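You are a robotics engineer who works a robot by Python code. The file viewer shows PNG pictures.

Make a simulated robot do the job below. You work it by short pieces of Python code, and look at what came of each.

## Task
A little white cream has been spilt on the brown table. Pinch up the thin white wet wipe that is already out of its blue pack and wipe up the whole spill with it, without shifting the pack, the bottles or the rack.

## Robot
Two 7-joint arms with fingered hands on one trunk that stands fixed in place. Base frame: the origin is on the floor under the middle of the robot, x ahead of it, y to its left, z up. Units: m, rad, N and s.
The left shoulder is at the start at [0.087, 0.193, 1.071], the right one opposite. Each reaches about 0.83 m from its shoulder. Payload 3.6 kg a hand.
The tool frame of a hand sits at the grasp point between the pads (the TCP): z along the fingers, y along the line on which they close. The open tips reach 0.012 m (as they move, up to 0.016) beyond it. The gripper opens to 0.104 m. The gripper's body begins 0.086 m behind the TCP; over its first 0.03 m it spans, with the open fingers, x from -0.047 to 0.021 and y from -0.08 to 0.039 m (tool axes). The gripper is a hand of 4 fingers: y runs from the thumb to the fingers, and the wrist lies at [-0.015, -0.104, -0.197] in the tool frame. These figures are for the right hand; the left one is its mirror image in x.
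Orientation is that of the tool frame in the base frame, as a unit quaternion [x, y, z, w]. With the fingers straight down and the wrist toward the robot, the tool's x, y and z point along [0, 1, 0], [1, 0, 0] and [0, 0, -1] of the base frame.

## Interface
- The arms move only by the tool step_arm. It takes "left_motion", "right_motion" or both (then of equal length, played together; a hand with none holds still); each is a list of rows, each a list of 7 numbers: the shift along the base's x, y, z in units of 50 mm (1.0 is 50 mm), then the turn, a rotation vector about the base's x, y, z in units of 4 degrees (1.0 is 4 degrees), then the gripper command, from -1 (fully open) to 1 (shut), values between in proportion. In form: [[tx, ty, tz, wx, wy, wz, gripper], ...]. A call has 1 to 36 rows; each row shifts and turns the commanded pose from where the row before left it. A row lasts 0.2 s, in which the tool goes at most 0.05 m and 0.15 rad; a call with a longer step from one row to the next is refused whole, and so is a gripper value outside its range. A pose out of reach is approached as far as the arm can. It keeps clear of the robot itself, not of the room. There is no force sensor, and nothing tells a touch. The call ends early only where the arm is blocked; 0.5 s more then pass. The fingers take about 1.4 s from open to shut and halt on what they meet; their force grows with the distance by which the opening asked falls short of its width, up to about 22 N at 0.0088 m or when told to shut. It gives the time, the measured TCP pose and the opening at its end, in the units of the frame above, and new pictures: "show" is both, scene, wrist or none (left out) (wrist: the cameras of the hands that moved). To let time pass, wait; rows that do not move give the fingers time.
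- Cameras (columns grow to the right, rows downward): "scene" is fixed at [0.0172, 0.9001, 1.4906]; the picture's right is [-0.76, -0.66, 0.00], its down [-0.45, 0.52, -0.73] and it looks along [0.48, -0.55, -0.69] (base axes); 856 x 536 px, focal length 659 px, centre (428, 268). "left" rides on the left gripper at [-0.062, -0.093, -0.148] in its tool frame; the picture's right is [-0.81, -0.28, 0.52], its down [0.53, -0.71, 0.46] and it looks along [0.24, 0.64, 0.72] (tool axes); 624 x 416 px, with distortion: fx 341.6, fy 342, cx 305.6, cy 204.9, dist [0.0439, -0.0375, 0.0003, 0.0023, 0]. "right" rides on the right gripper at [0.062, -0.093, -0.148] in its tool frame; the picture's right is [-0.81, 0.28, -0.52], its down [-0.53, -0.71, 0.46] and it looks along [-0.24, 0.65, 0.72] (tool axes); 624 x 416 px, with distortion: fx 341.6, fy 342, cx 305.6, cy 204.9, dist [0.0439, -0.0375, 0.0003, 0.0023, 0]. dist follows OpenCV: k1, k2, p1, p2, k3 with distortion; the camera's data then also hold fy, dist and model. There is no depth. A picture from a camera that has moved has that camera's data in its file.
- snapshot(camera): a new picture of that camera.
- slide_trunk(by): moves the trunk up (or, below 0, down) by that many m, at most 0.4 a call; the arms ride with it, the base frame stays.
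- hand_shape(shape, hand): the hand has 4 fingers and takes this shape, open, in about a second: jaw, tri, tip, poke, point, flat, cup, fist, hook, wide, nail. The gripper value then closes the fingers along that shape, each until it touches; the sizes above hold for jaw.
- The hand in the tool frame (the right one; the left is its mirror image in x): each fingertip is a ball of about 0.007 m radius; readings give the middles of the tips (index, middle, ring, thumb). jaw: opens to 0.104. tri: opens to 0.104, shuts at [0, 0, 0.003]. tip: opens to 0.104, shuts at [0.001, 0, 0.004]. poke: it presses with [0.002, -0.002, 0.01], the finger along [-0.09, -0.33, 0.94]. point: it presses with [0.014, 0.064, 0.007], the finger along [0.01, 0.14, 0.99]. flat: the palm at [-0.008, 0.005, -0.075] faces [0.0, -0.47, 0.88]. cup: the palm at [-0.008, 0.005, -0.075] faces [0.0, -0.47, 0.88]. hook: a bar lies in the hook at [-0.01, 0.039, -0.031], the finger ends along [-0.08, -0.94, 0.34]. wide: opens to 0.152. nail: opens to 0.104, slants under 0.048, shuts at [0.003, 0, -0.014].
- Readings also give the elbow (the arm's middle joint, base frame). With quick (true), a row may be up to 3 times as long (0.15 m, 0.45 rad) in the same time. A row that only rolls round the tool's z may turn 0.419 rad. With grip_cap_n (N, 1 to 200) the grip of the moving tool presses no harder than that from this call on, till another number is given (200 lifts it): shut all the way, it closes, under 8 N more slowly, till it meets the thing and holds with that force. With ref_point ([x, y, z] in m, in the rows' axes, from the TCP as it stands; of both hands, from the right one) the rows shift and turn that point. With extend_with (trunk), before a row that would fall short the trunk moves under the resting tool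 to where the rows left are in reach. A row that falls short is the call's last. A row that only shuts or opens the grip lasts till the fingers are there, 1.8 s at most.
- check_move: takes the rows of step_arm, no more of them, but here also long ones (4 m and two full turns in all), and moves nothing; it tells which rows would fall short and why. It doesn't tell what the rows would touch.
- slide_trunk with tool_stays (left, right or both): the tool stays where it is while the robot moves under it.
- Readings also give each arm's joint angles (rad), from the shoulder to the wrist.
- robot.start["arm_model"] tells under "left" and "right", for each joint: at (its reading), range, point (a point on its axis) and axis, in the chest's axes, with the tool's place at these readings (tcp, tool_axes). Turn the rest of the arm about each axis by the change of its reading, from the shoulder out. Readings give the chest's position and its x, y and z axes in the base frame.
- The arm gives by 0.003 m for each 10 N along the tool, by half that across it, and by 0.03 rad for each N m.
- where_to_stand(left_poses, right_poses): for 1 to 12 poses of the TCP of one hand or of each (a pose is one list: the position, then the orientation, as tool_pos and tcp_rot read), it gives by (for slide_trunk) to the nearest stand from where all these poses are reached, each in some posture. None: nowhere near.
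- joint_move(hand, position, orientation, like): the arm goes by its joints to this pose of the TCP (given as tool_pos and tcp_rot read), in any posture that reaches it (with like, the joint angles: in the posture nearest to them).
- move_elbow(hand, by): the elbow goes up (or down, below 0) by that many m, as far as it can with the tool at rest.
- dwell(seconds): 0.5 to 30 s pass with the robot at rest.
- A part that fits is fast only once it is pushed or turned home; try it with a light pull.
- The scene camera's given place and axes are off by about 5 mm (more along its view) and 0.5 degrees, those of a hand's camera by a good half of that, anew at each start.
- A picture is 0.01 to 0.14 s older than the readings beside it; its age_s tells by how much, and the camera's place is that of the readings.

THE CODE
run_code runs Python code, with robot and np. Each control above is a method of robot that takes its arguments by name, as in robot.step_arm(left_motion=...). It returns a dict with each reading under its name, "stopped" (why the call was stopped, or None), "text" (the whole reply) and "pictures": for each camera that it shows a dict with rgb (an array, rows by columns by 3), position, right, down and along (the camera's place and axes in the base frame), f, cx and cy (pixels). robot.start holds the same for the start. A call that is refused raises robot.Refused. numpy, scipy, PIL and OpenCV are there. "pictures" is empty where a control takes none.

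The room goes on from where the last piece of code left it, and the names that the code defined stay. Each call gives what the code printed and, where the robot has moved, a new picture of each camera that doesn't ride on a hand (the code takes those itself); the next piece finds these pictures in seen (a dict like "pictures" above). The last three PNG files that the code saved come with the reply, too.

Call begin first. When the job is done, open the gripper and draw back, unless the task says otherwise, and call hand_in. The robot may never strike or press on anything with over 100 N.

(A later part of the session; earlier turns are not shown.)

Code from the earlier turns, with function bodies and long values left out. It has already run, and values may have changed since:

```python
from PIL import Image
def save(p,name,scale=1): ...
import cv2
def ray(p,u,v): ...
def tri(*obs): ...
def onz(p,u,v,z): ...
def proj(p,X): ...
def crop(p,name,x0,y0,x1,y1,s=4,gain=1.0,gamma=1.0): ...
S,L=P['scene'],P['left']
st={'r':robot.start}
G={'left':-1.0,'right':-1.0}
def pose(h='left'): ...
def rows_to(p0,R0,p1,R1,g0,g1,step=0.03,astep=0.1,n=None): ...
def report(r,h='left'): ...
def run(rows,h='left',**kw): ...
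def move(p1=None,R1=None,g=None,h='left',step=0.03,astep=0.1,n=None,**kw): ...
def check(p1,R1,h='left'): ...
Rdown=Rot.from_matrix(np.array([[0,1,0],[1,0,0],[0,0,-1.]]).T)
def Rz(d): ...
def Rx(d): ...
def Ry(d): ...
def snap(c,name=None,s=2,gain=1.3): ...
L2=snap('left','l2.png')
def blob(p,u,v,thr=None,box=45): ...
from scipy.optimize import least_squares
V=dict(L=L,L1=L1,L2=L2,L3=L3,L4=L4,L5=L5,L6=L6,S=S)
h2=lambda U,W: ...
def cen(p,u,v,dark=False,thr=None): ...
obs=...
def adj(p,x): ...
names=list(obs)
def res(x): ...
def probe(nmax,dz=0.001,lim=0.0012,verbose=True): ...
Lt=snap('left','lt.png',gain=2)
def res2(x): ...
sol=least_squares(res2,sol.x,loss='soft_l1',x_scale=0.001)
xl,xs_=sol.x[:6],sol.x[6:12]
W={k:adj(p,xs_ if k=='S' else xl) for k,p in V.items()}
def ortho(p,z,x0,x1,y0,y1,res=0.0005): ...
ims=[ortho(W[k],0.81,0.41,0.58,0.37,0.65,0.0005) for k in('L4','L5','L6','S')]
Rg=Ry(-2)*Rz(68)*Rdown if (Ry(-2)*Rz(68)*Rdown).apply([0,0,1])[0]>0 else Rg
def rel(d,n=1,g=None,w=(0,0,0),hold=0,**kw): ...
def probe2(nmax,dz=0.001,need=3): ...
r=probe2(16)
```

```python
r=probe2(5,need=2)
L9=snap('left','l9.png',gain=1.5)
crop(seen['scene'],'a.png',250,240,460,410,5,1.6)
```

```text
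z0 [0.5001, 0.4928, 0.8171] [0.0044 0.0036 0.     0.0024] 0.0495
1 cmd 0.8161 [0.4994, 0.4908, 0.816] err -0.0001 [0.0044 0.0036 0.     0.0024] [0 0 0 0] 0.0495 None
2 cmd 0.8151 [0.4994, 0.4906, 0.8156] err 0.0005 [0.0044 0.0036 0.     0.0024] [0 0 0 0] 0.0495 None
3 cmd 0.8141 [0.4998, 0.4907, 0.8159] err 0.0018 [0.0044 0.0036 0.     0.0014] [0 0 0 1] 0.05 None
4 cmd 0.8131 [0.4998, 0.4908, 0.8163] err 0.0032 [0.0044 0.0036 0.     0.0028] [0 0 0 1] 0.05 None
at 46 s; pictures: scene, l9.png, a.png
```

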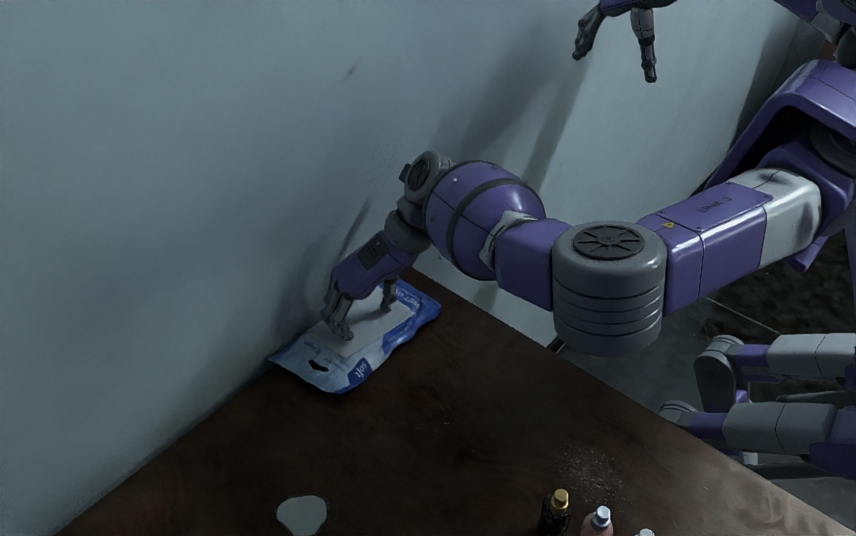

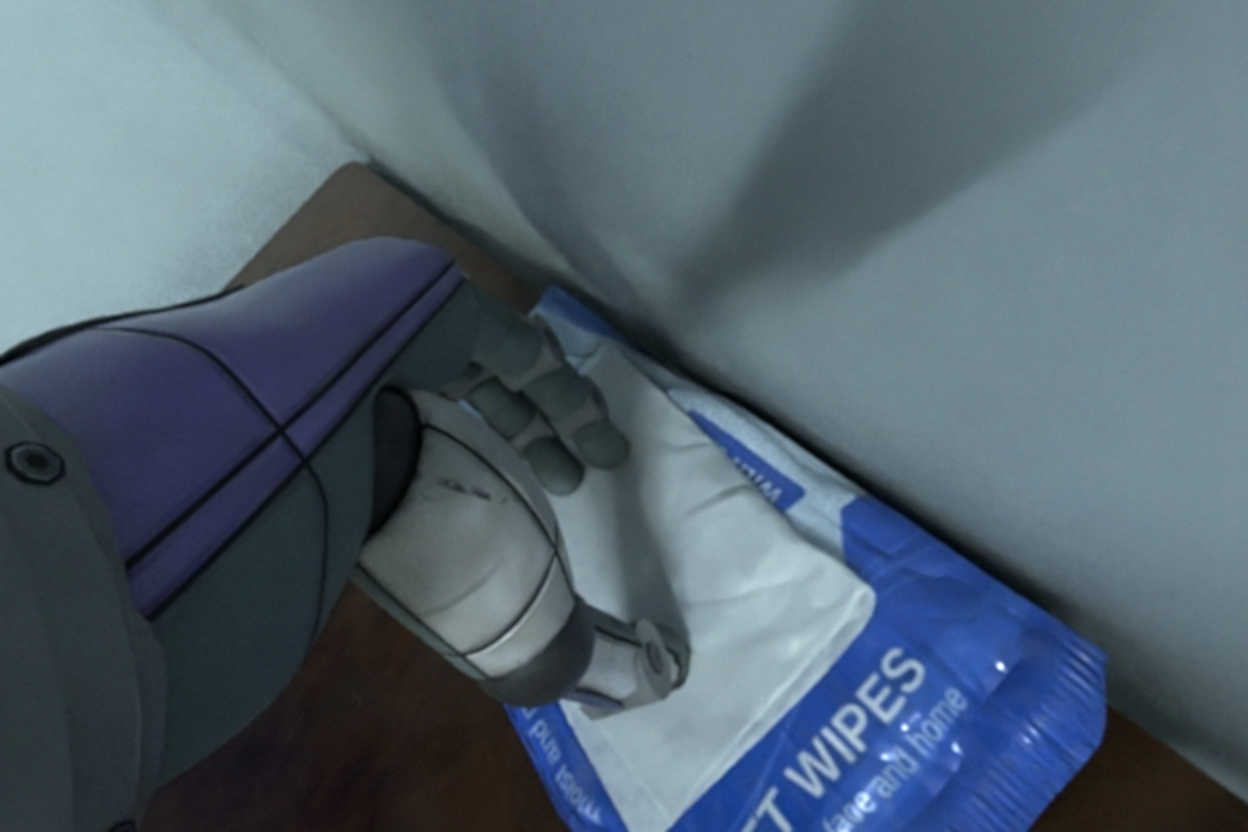

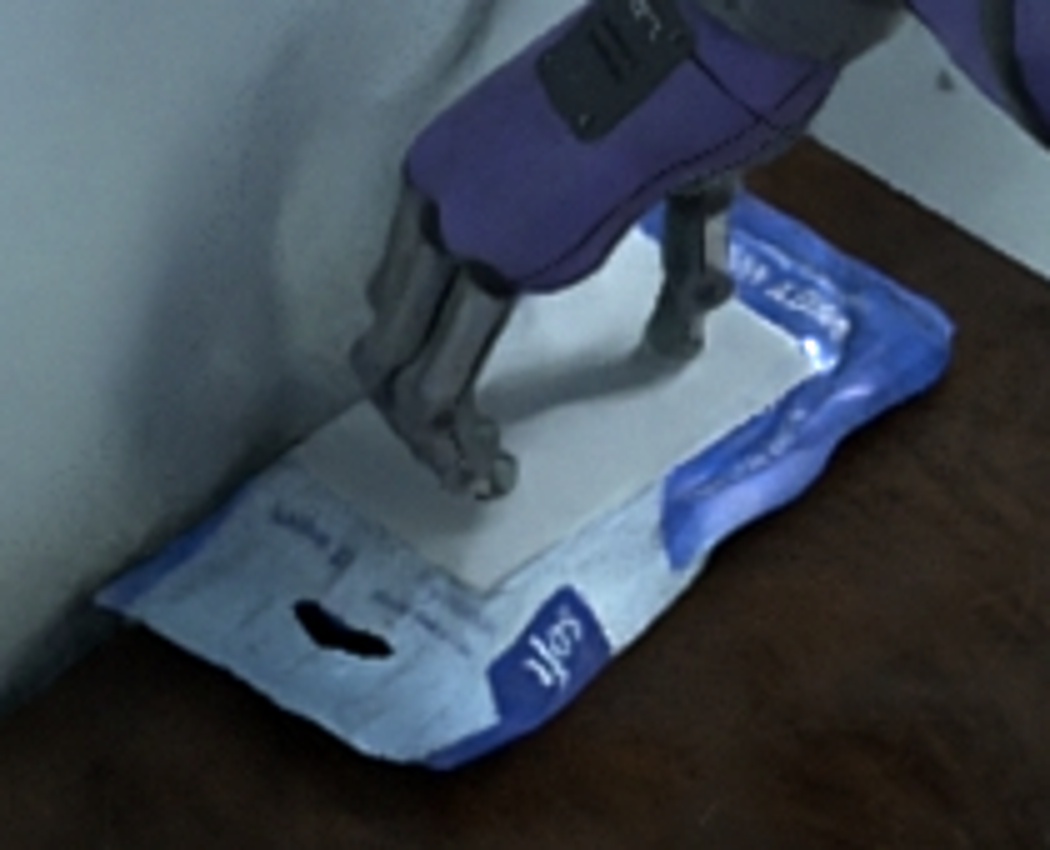

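```python
f0=np.array(st['r']['left_fingertips'])
for i in range(4):
    ax=pose()[1].apply([1,0,0])
    r=rel([0,0,-0.0005],1,w=ax*1.0,hold=1)
    f=np.array(r['left_fingertips']);mv=np.abs(f-f0).max(1)>1e-5
    print(f[:,2],mv)
    if mv[0] or mv[1]: break
L9=snap('left','l9.png',gain=1.5)
```

```text
t 46.5 stopped None pos [0.5002, 0.491, 0.8161] rot [0.19, 0.982, -0.003, 0.018] w 0.0495 elbow [0.1777, 0.4934, 1.0792] q [-0.733, 1.775, 1.098, 1.806, 0.902, -1.381, 1.777]
[0.0044 0.0036 0.     0.0028] [False False False False]
t 47.4 stopped None pos [0.5015, 0.4918, 0.8151] rot [0.189, 0.982, -0.007, 0.016] w 0.0495 elbow [0.1777, 0.4934, 1.0792] q [-0.731, 1.775, 1.1, 1.799, 0.911, -1.377, 1.77]
[0.0037 0.0036 0.     0.0028] [ True False False False]
at 47 s; pictures: scene, l9.png
```

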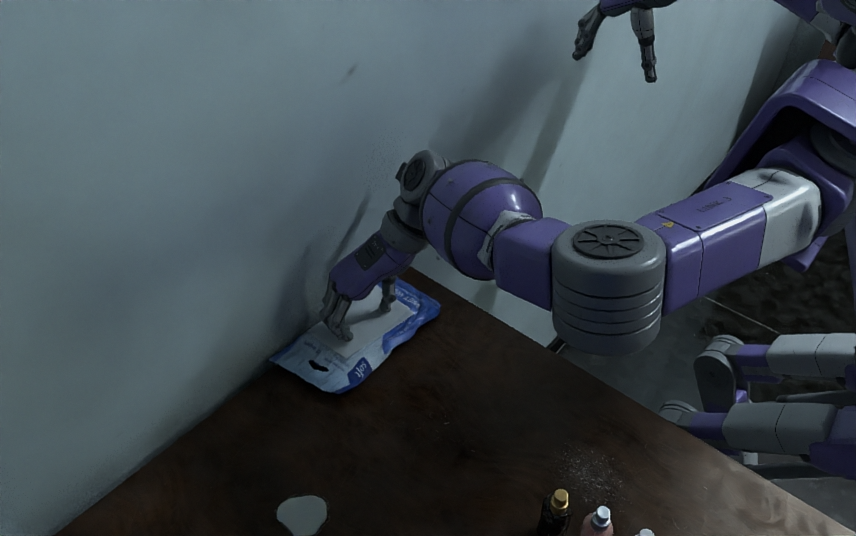

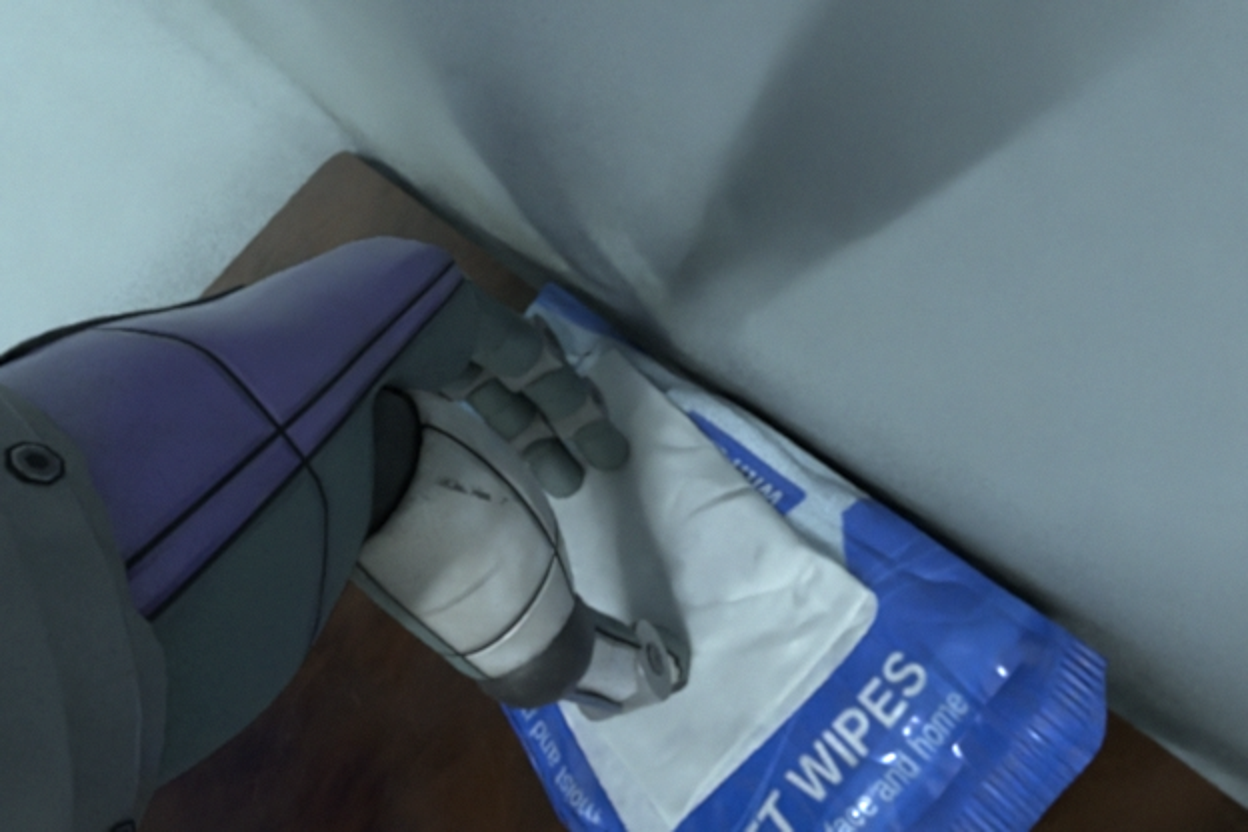

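```python
r=rel([0,0,0],3,g=0.5,hold=1)
print(r['left_fingertips'])
L10=snap('left','l9.png',gain=1.5)
s=snap('scene');crop(s,'a.png',250,240,460,410,5,1.6)
```

```text
t 48.9 stopped None pos [0.5012, 0.4918, 0.8132] rot [0.189, 0.982, -0.009, 0.017] w 0.0153 elbow [0.1751, 0.4947, 1.0834] q [-0.733, 1.773, 1.098, 1.798, 0.916, -1.372, 1.768]
[[-0.0055, 0.011, 0.0036], [0.0113, 0.0142, 0.0029], [0.027, 0.0124, 0.0002], [0.0007, -0.0095, 0.0012]]
at 49 s; pictures: scene, l9.png, a.png
```

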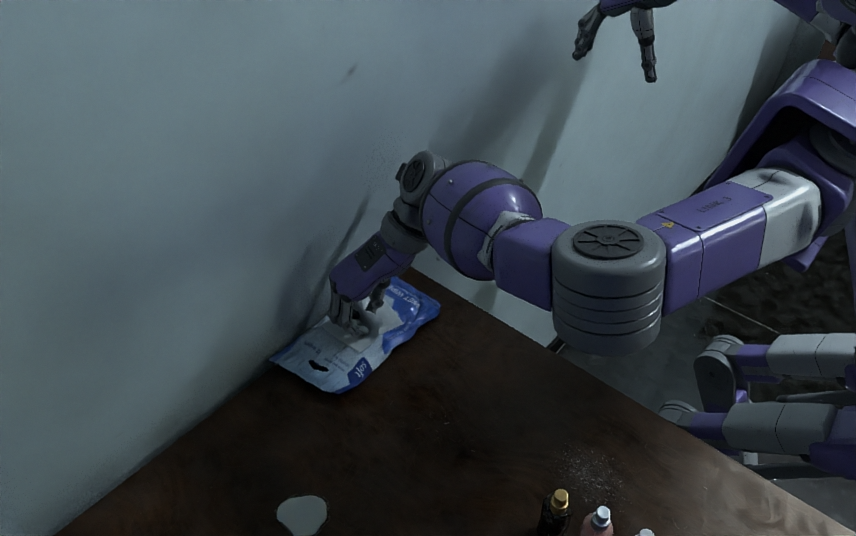

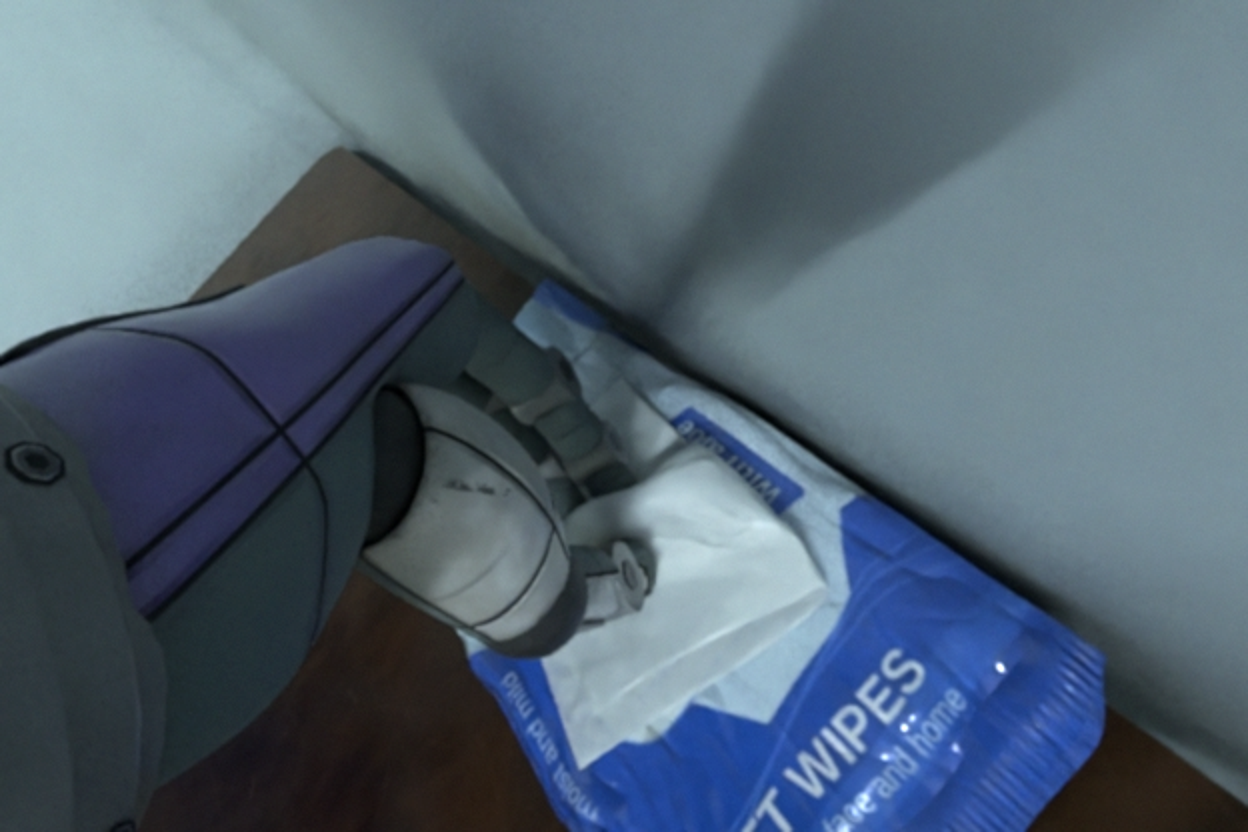

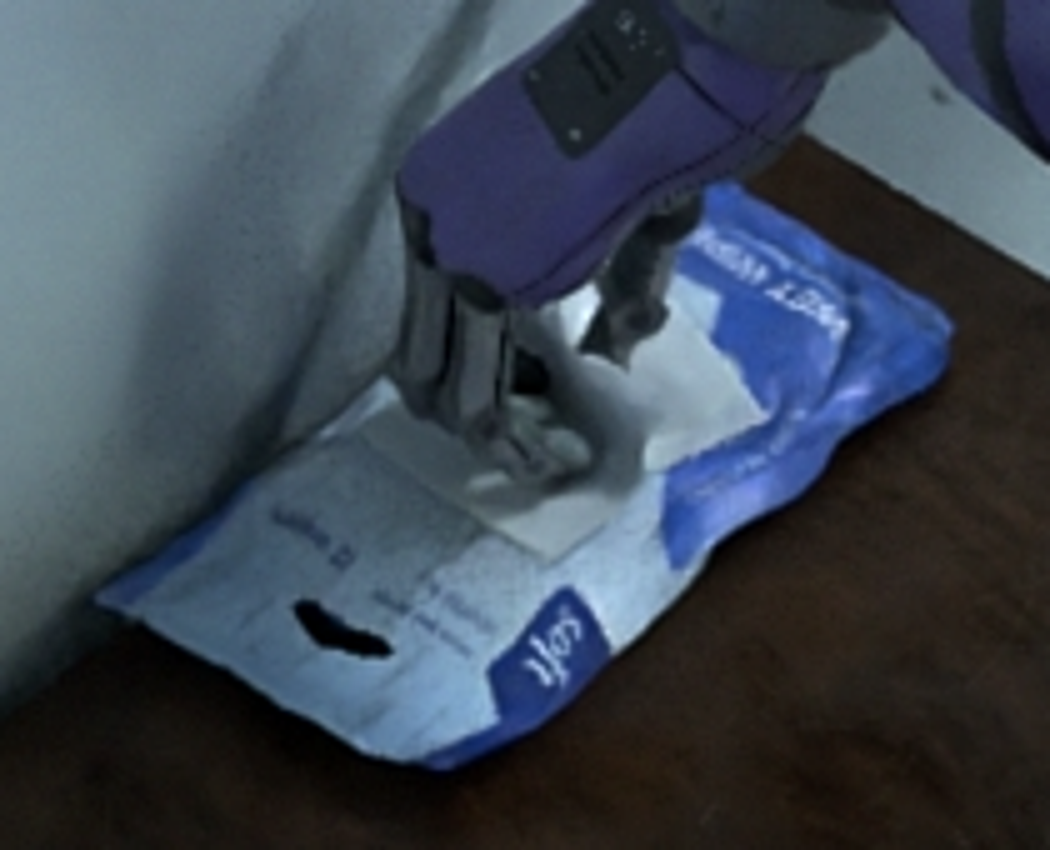

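```python
r=rel([0,0,0],3,g=1.0,hold=3)
print(r['left_fingertips'])
L10=snap('left','l9.png',gain=1.5)
r=rel([0,0,0.02],5,hold=1)
r=rel([-0.015,0,0.04],5,hold=1)
print(r['left_fingertips'])
L11=snap('left','l11.png',gain=1.5)
s=snap('scene');crop(s,'a.png',250,220,460,410,5,1.6)
```

```text
t 50.9 stopped None pos [0.501, 0.4913, 0.8136] rot [0.189, 0.982, -0.009, 0.018] w 0.0053 elbow [0.1751, 0.4947, 1.0834] q [-0.733, 1.773, 1.1, 1.799, 0.918, -1.372, 1.768]
[[-0.0057, 0.0094, 0.0046], [0.011, 0.0077, 0.0019], [0.0266, 0.0061, 0.0], [0.001, -0.0037, 0.0007]]
t 52.4 stopped None pos [0.5012, 0.4926, 0.8322] rot [0.189, 0.982, -0.012, 0.015] w 0.0015 elbow [0.172, 0.4983, 1.0828] q [-0.689, 1.765, 1.112, 1.805, 0.942, -1.412, 1.73]
t 53.8 stopped None pos [0.4853, 0.4896, 0.871] rot [0.19, 0.982, -0.011, 0.015] w 0.0015 elbow [0.1526, 0.4967, 1.0847] q [-0.595, 1.705, 1.147, 1.88, 0.972, -1.522, 1.669]
[[-0.0103, 0.0078, 0.0038], [0.0115, 0.0076, 0.0028], [0.0262, 0.0023, 0.0], [-0.0007, -0.0023, 0.0015]]
at 54 s; pictures: scene, l9.png, l11.png, a.png
```

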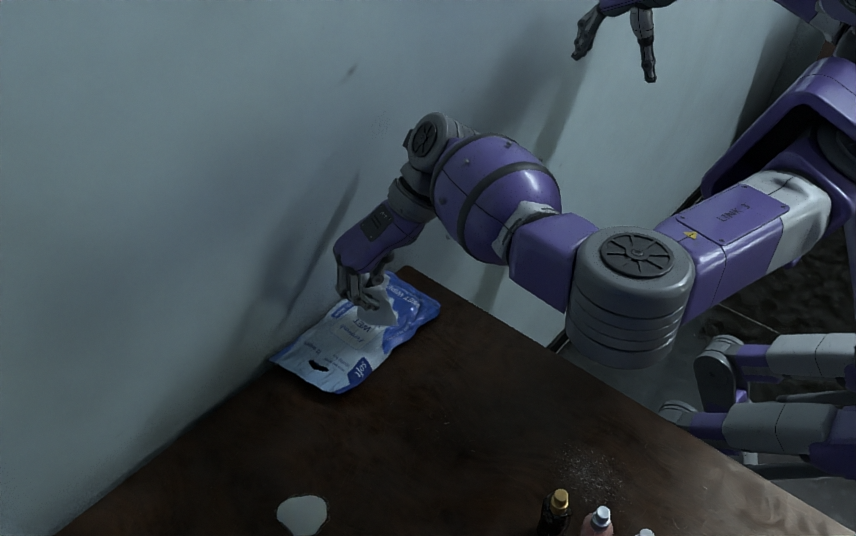

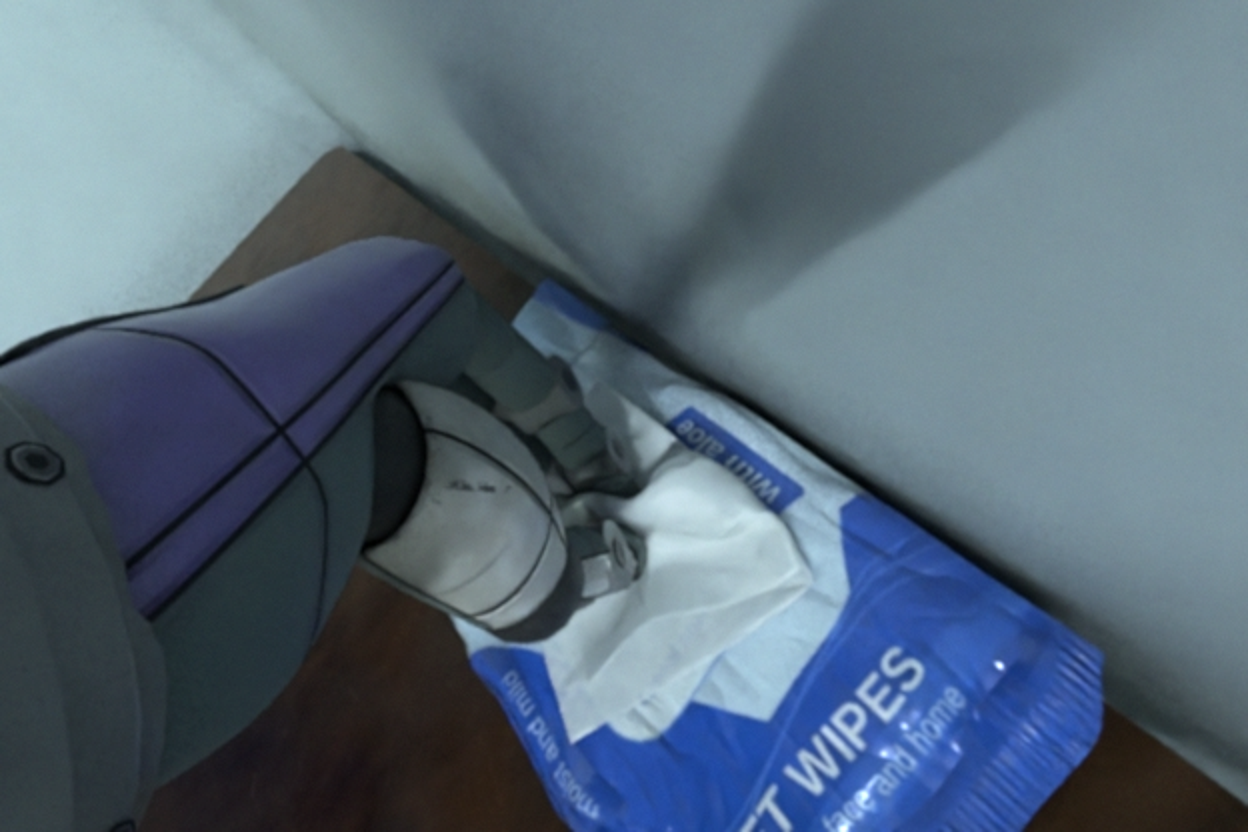

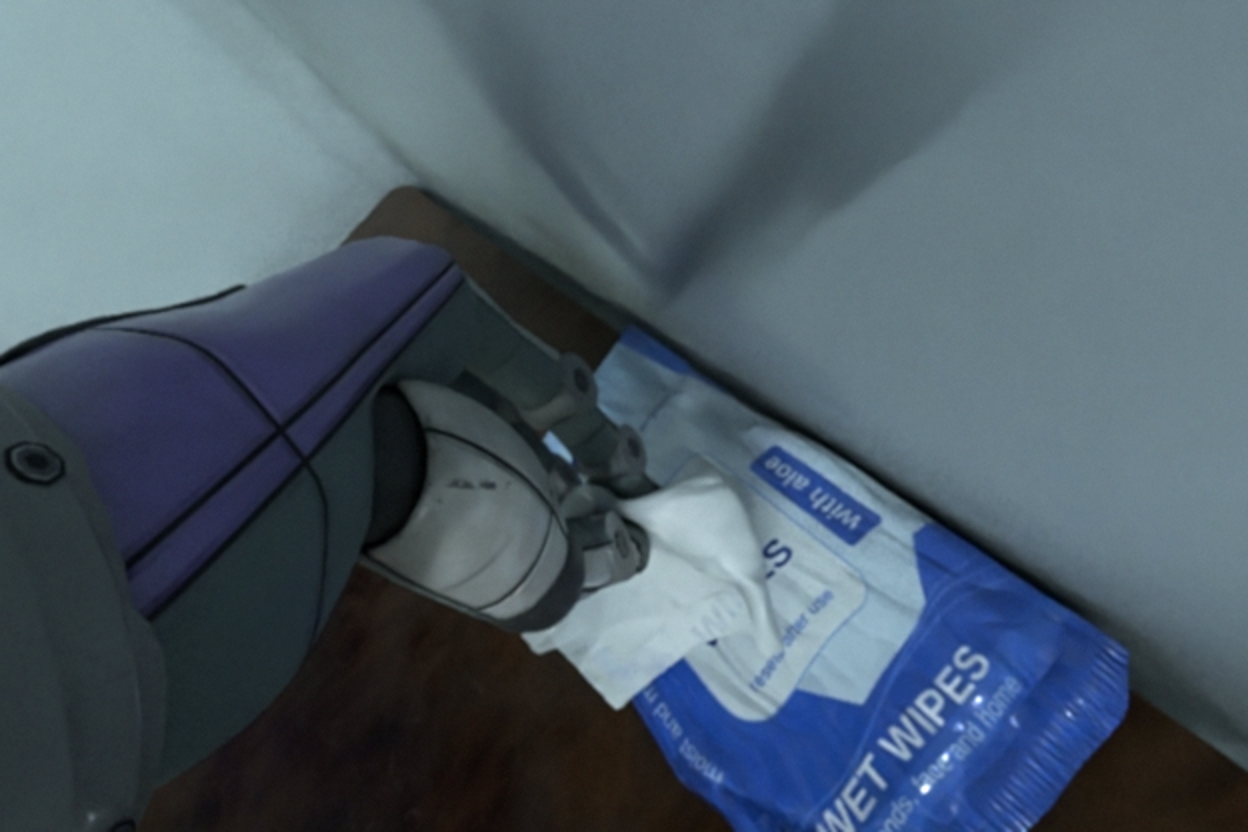

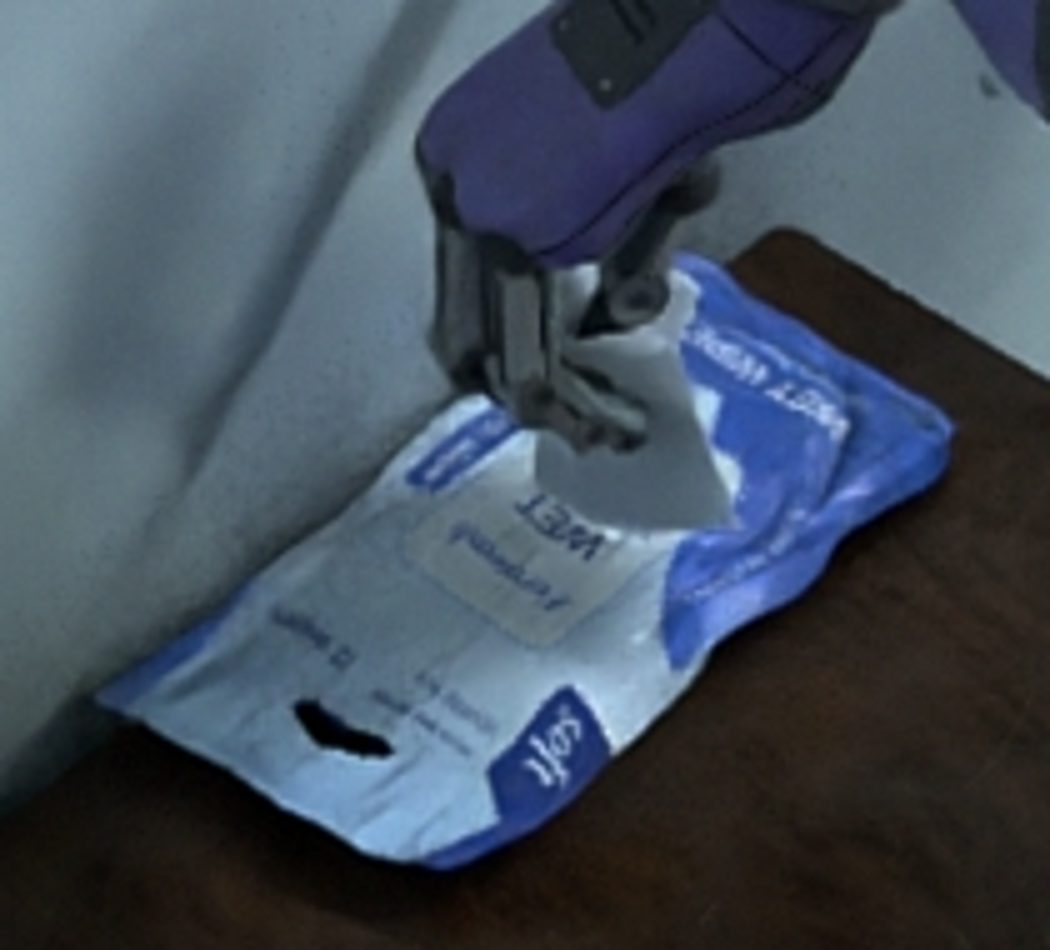

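```python
Rw=Rz(68)*Rdown
r=move([0.42,0.56,0.885],Rw,step=0.02)
r=move([0.35,0.665,0.86],Rw,step=0.02)
print(r['left_fingertips'])
L12=snap('left','l11.png',gain=1.5)
s=snap('scene');crop(s,'a.png',220,330,480,536,5,1.8)
```

```text
t 58.3 stopped None pos [0.4201, 0.5631, 0.885] rot [0.192, 0.981, -0.002, 0.002] w 0.0015 elbow [0.0811, 0.5064, 1.0619] q [-0.506, 1.445, 1.168, 1.899, 0.906, -1.527, 1.386]
t 60.2 stopped None pos [0.3516, 0.6661, 0.8578] rot [0.193, 0.981, 0.0, -0.001] w 0.0015 elbow [0.0189, 0.4963, 1.0258] q [-0.534, 1.232, 1.255, 1.717, 0.895, -1.344, 1.038]
[[-0.0103, 0.0078, 0.0038], [0.0115, 0.0076, 0.0028], [0.0262, 0.0023, 0.0], [-0.0007, -0.0023, 0.0015]]
at 61 s; pictures: scene, l11.png, a.png
```

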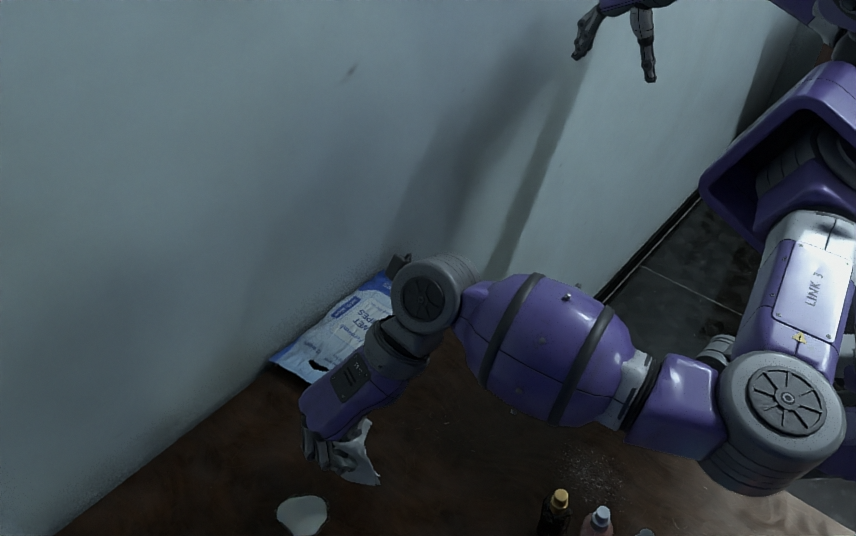

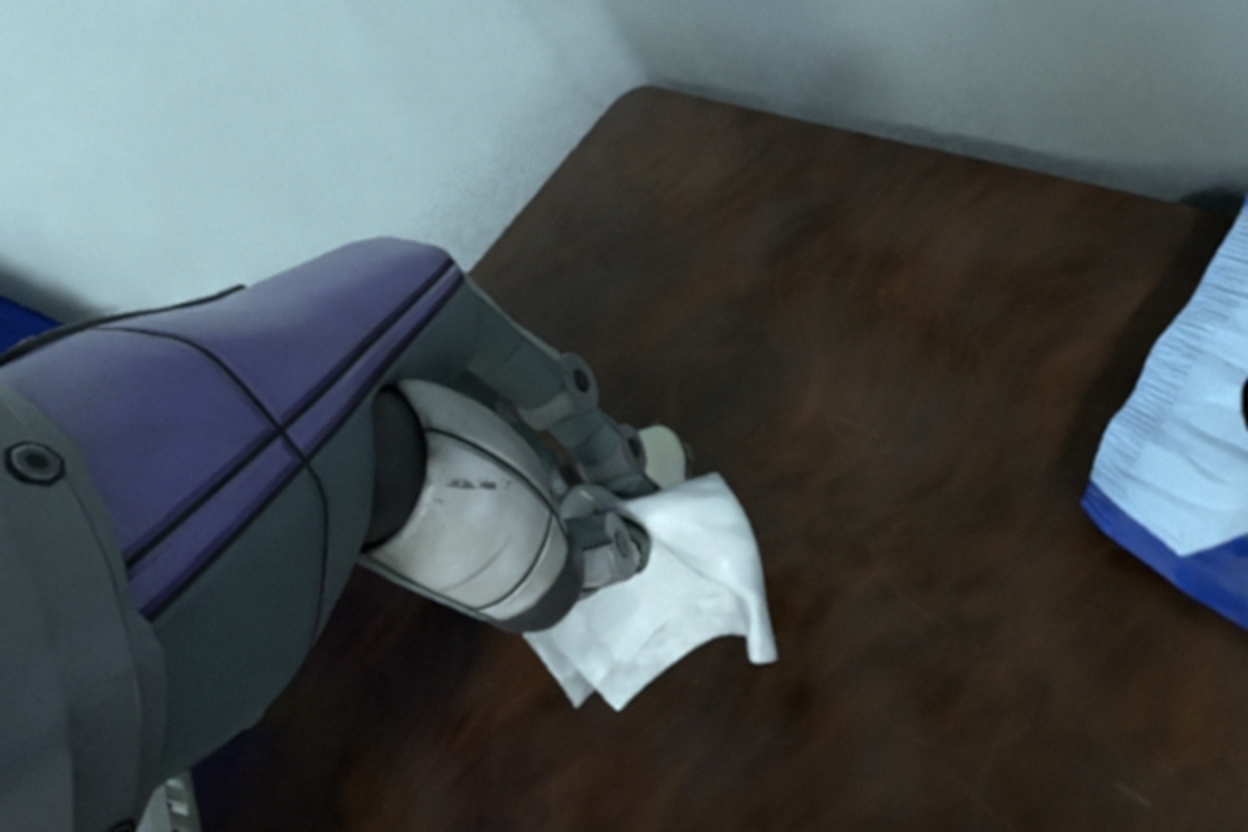

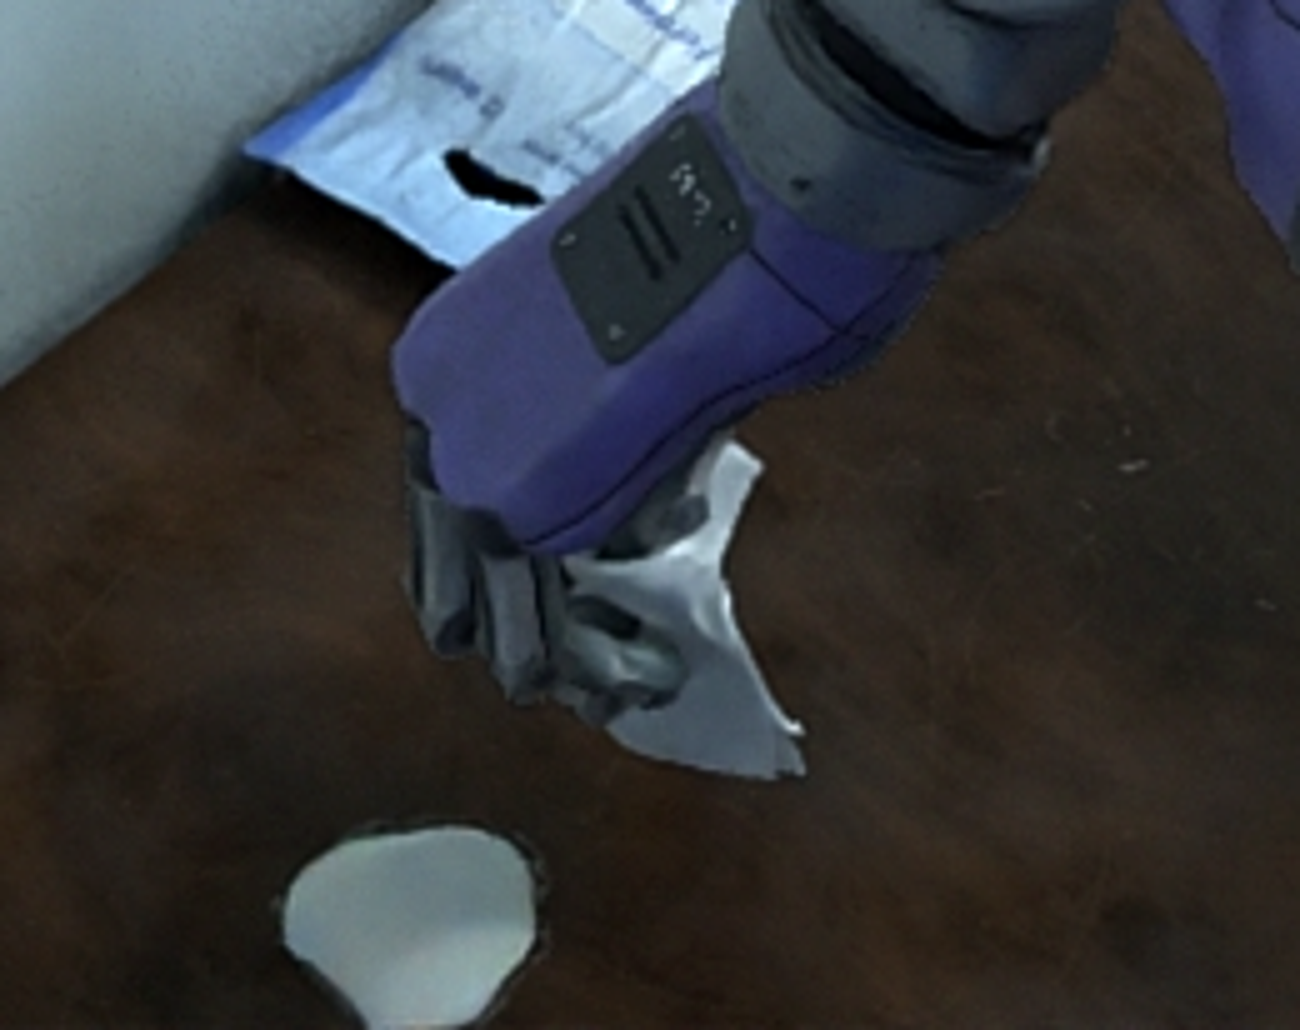

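```python
Sa=adj(s,xs_);La=adj(L12,xl);p0,R0=pose()
for n,a,b in [('c1',(577,707),(803,773)),('c2',(618,710),(800,730)),('c3',(775,660),(760,465)),('c1b',(577,707),(775,778)),('c2b',(618,710),(803,773))]:
    X,e=tri((La,*h2(*a)),(Sa,220+b[0]/5-0.4,330+b[1]/5-0.4));print(n,X,R0.inv().apply(X-p0),e)
c,m=blob(L2,390,226,thr=80)
spill=np.array([onz(W['L2'],u,v,0.7805) for u,v in c]);print(spill.min(0),spill.max(0))
c,m=blob(S,302,513,thr=55)
sp2=np.array([onz(W['S'],u,v,0.7805) for u,v in c]);print(sp2.min(0),sp2.max(0))
# rack
print('rack leg',onz(W['L3'],*h2(450,812),0.7805),onz(W['L3'],*h2(358,643),0.7805))
print('rack corner',tri((W['L3'],*h2(343,805)),(W['L2'],*h2(452,665))))
for p,R in [([0.37,0.84,0.83],Rz(68)*Rdown*Rx(-20)),([0.37,0.80,0.793],Rz(68)*Rdown*Rx(10)),([0.37,0.84,0.83],Rz(85)*Rdown*Rx(-20))]:
    check(p,R)
```

```text
c1 [0.3018 0.663  0.8235] [ 0.0449 -0.0217  0.0344] [0.0009083831809246534, 0.0009083831809245806]
c2 [0.3107 0.6542 0.8196] [ 0.0333 -0.0265  0.0383] [0.001446733082518795, 0.0014467330825186152]
c3 [0.3563 0.6191 0.839 ] [-0.0222 -0.0417  0.0188] [0.0006262316773321105, 0.000626231677331903]
c1b [0.3036 0.6657 0.8226] [ 0.0442 -0.0186  0.0353] [0.003943043773769114, 0.003943043773769173]
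c2b [0.3073 0.6585 0.8106] [ 0.0381 -0.0238  0.0473] [0.000828578068546646, 0.0008285780685465005]
[0.3371 0.7053 0.7805] [0.3922 0.7554 0.7805]
[0.3364 0.7047 0.7805] [0.3907 0.7537 0.7805]
rack leg [0.1548 0.6742 0.7805] [0.1526 0.8309 0.7805]
rack corner (array([0.1554, 0.6742, 0.8603]), [0.00011226256563513657, 0.00011226256563523557])
every row is in reach
left fingertips at the last pose, as now bent (base frame): [[0.381, 0.843, 0.832], [0.362, 0.851, 0.833], [0.345, 0.851, 0.834], [0.369, 0.837, 0.831]]
every row is in reach
left fingertips at the last pose, as now bent (base frame): [[0.38, 0.802, 0.79], [0.361, 0.81, 0.791], [0.344, 0.811, 0.795], [0.369, 0.796, 0.795]]
every row is in reach
left fingertips at the last pose, as now bent (base frame): [[0.379, 0.847, 0.832], [0.358, 0.848, 0.833], [0.342, 0.844, 0.834], [0.369, 0.837, 0.831]]
at 63 s; pictures: scene
```

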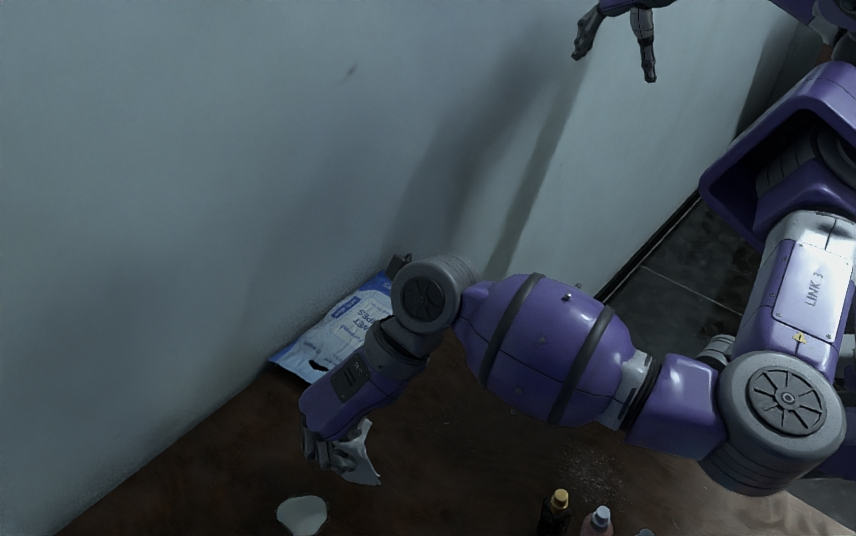

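```python
Rt=Rz(68)*Rdown*Rx(-20)
r=move([0.365,0.675,0.85],Rt,step=0.02,astep=0.07)
La=snap('left','l11.png',gain=1.5)
s=snap('scene');crop(s,'a.png',220,330,480,536,5,1.8)
```

```text
t 67.2 stopped None pos [0.3652, 0.6748, 0.8535] rot [0.184, 0.967, 0.171, 0.033] w 0.0014 elbow [0.0022, 0.4878, 1.0147] q [-0.552, 1.164, 1.098, 1.915, 0.424, -1.225, 1.368]
at 68 s; pictures: scene, l11.png, a.png
```

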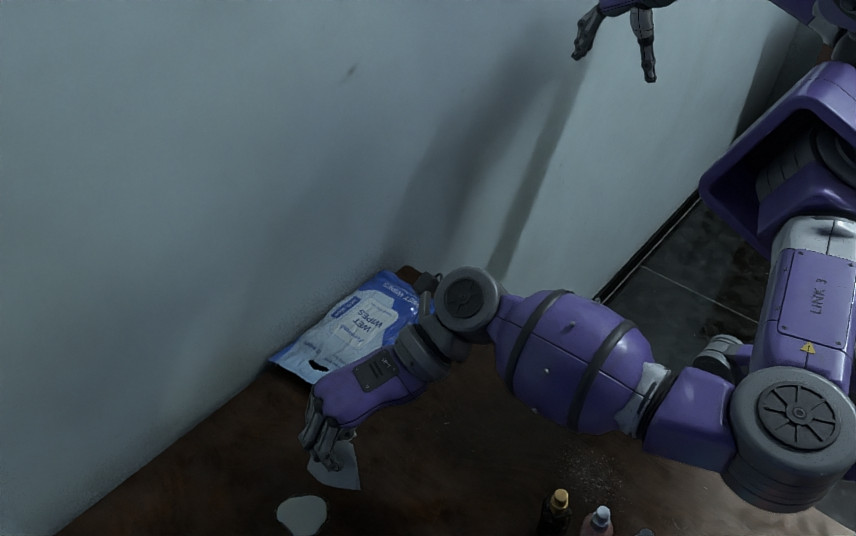

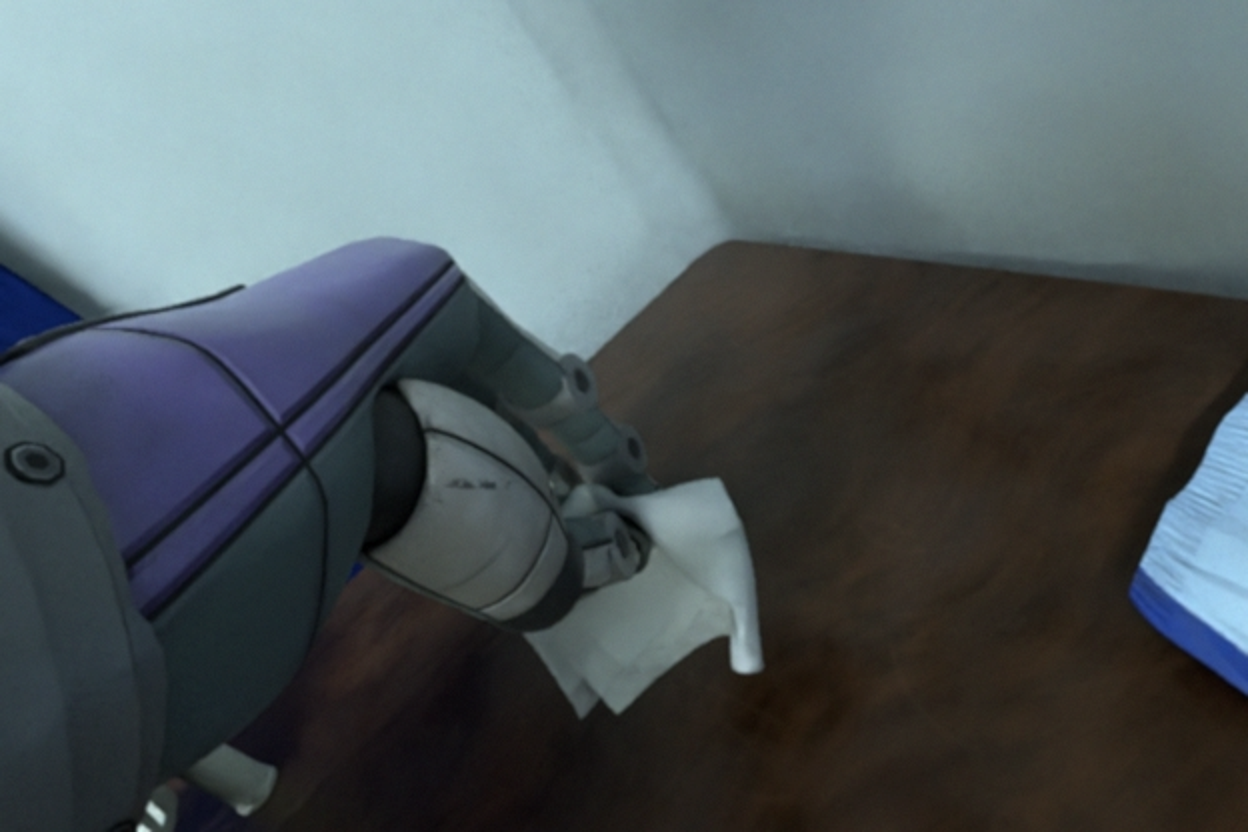

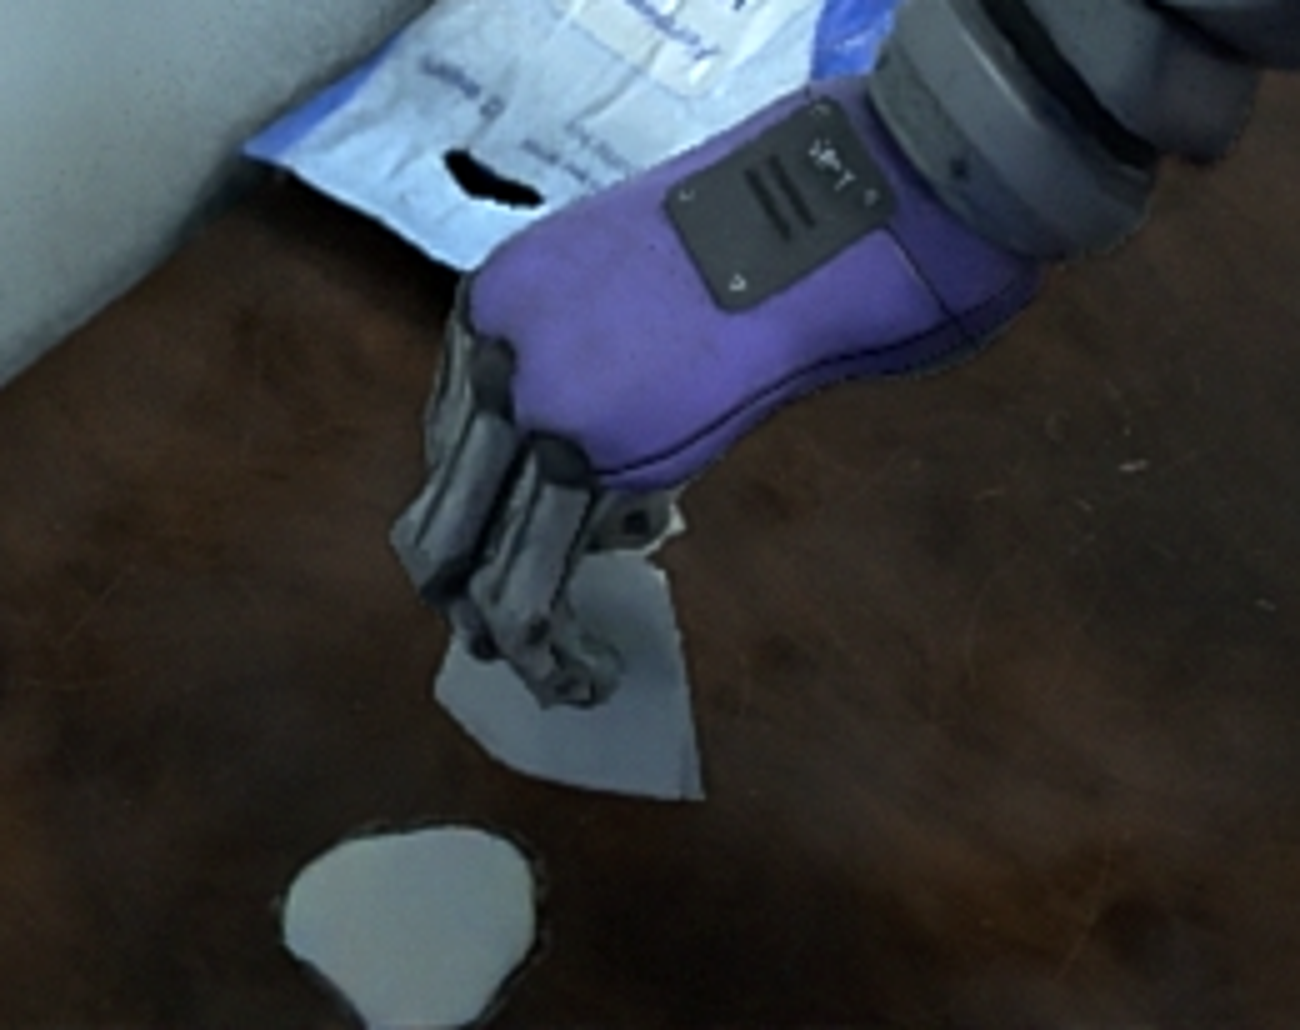

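```python
r=robot.move_elbow(hand='left',by=0.07);st['r']=r;report(r)
ty=np.array([np.cos(np.radians(68)),np.sin(np.radians(68)),0]);tx=np.array([-ty[1],ty[0],0])
p=pose()[0]
r=rel([0,0,0.828-p[2]],3)
r=rel(-0.025*ty+[0,0,-0.016],5,hold=1)
La=snap('left','l11.png',gain=1.5)
s=snap('scene');crop(s,'a.png',220,330,480,536,5,1.8)
```

```text
t 71.9 stopped None pos [0.3634, 0.6732, 0.8526] rot [0.184, 0.967, 0.171, 0.031] w 0.0014 elbow [0.0117, 0.4966, 1.0753] q [-0.874, 1.25, 1.175, 1.873, 0.4, -1.126, 1.59]
t 73.0 stopped None pos [0.3644, 0.6727, 0.8282] rot [0.184, 0.967, 0.171, 0.031] w 0.0014 elbow [0.0151, 0.496, 1.0618] q [-0.771, 1.253, 1.04, 1.848, 0.351, -1.108, 1.62]
t 74.4 stopped None pos [0.3541, 0.6512, 0.8114] rot [0.183, 0.968, 0.171, 0.031] w 0.0014 elbow [0.0026, 0.4925, 1.0509] q [-0.726, 1.218, 0.963, 1.936, 0.288, -1.161, 1.67]
at 75 s; pictures: scene, l11.png, a.png
```

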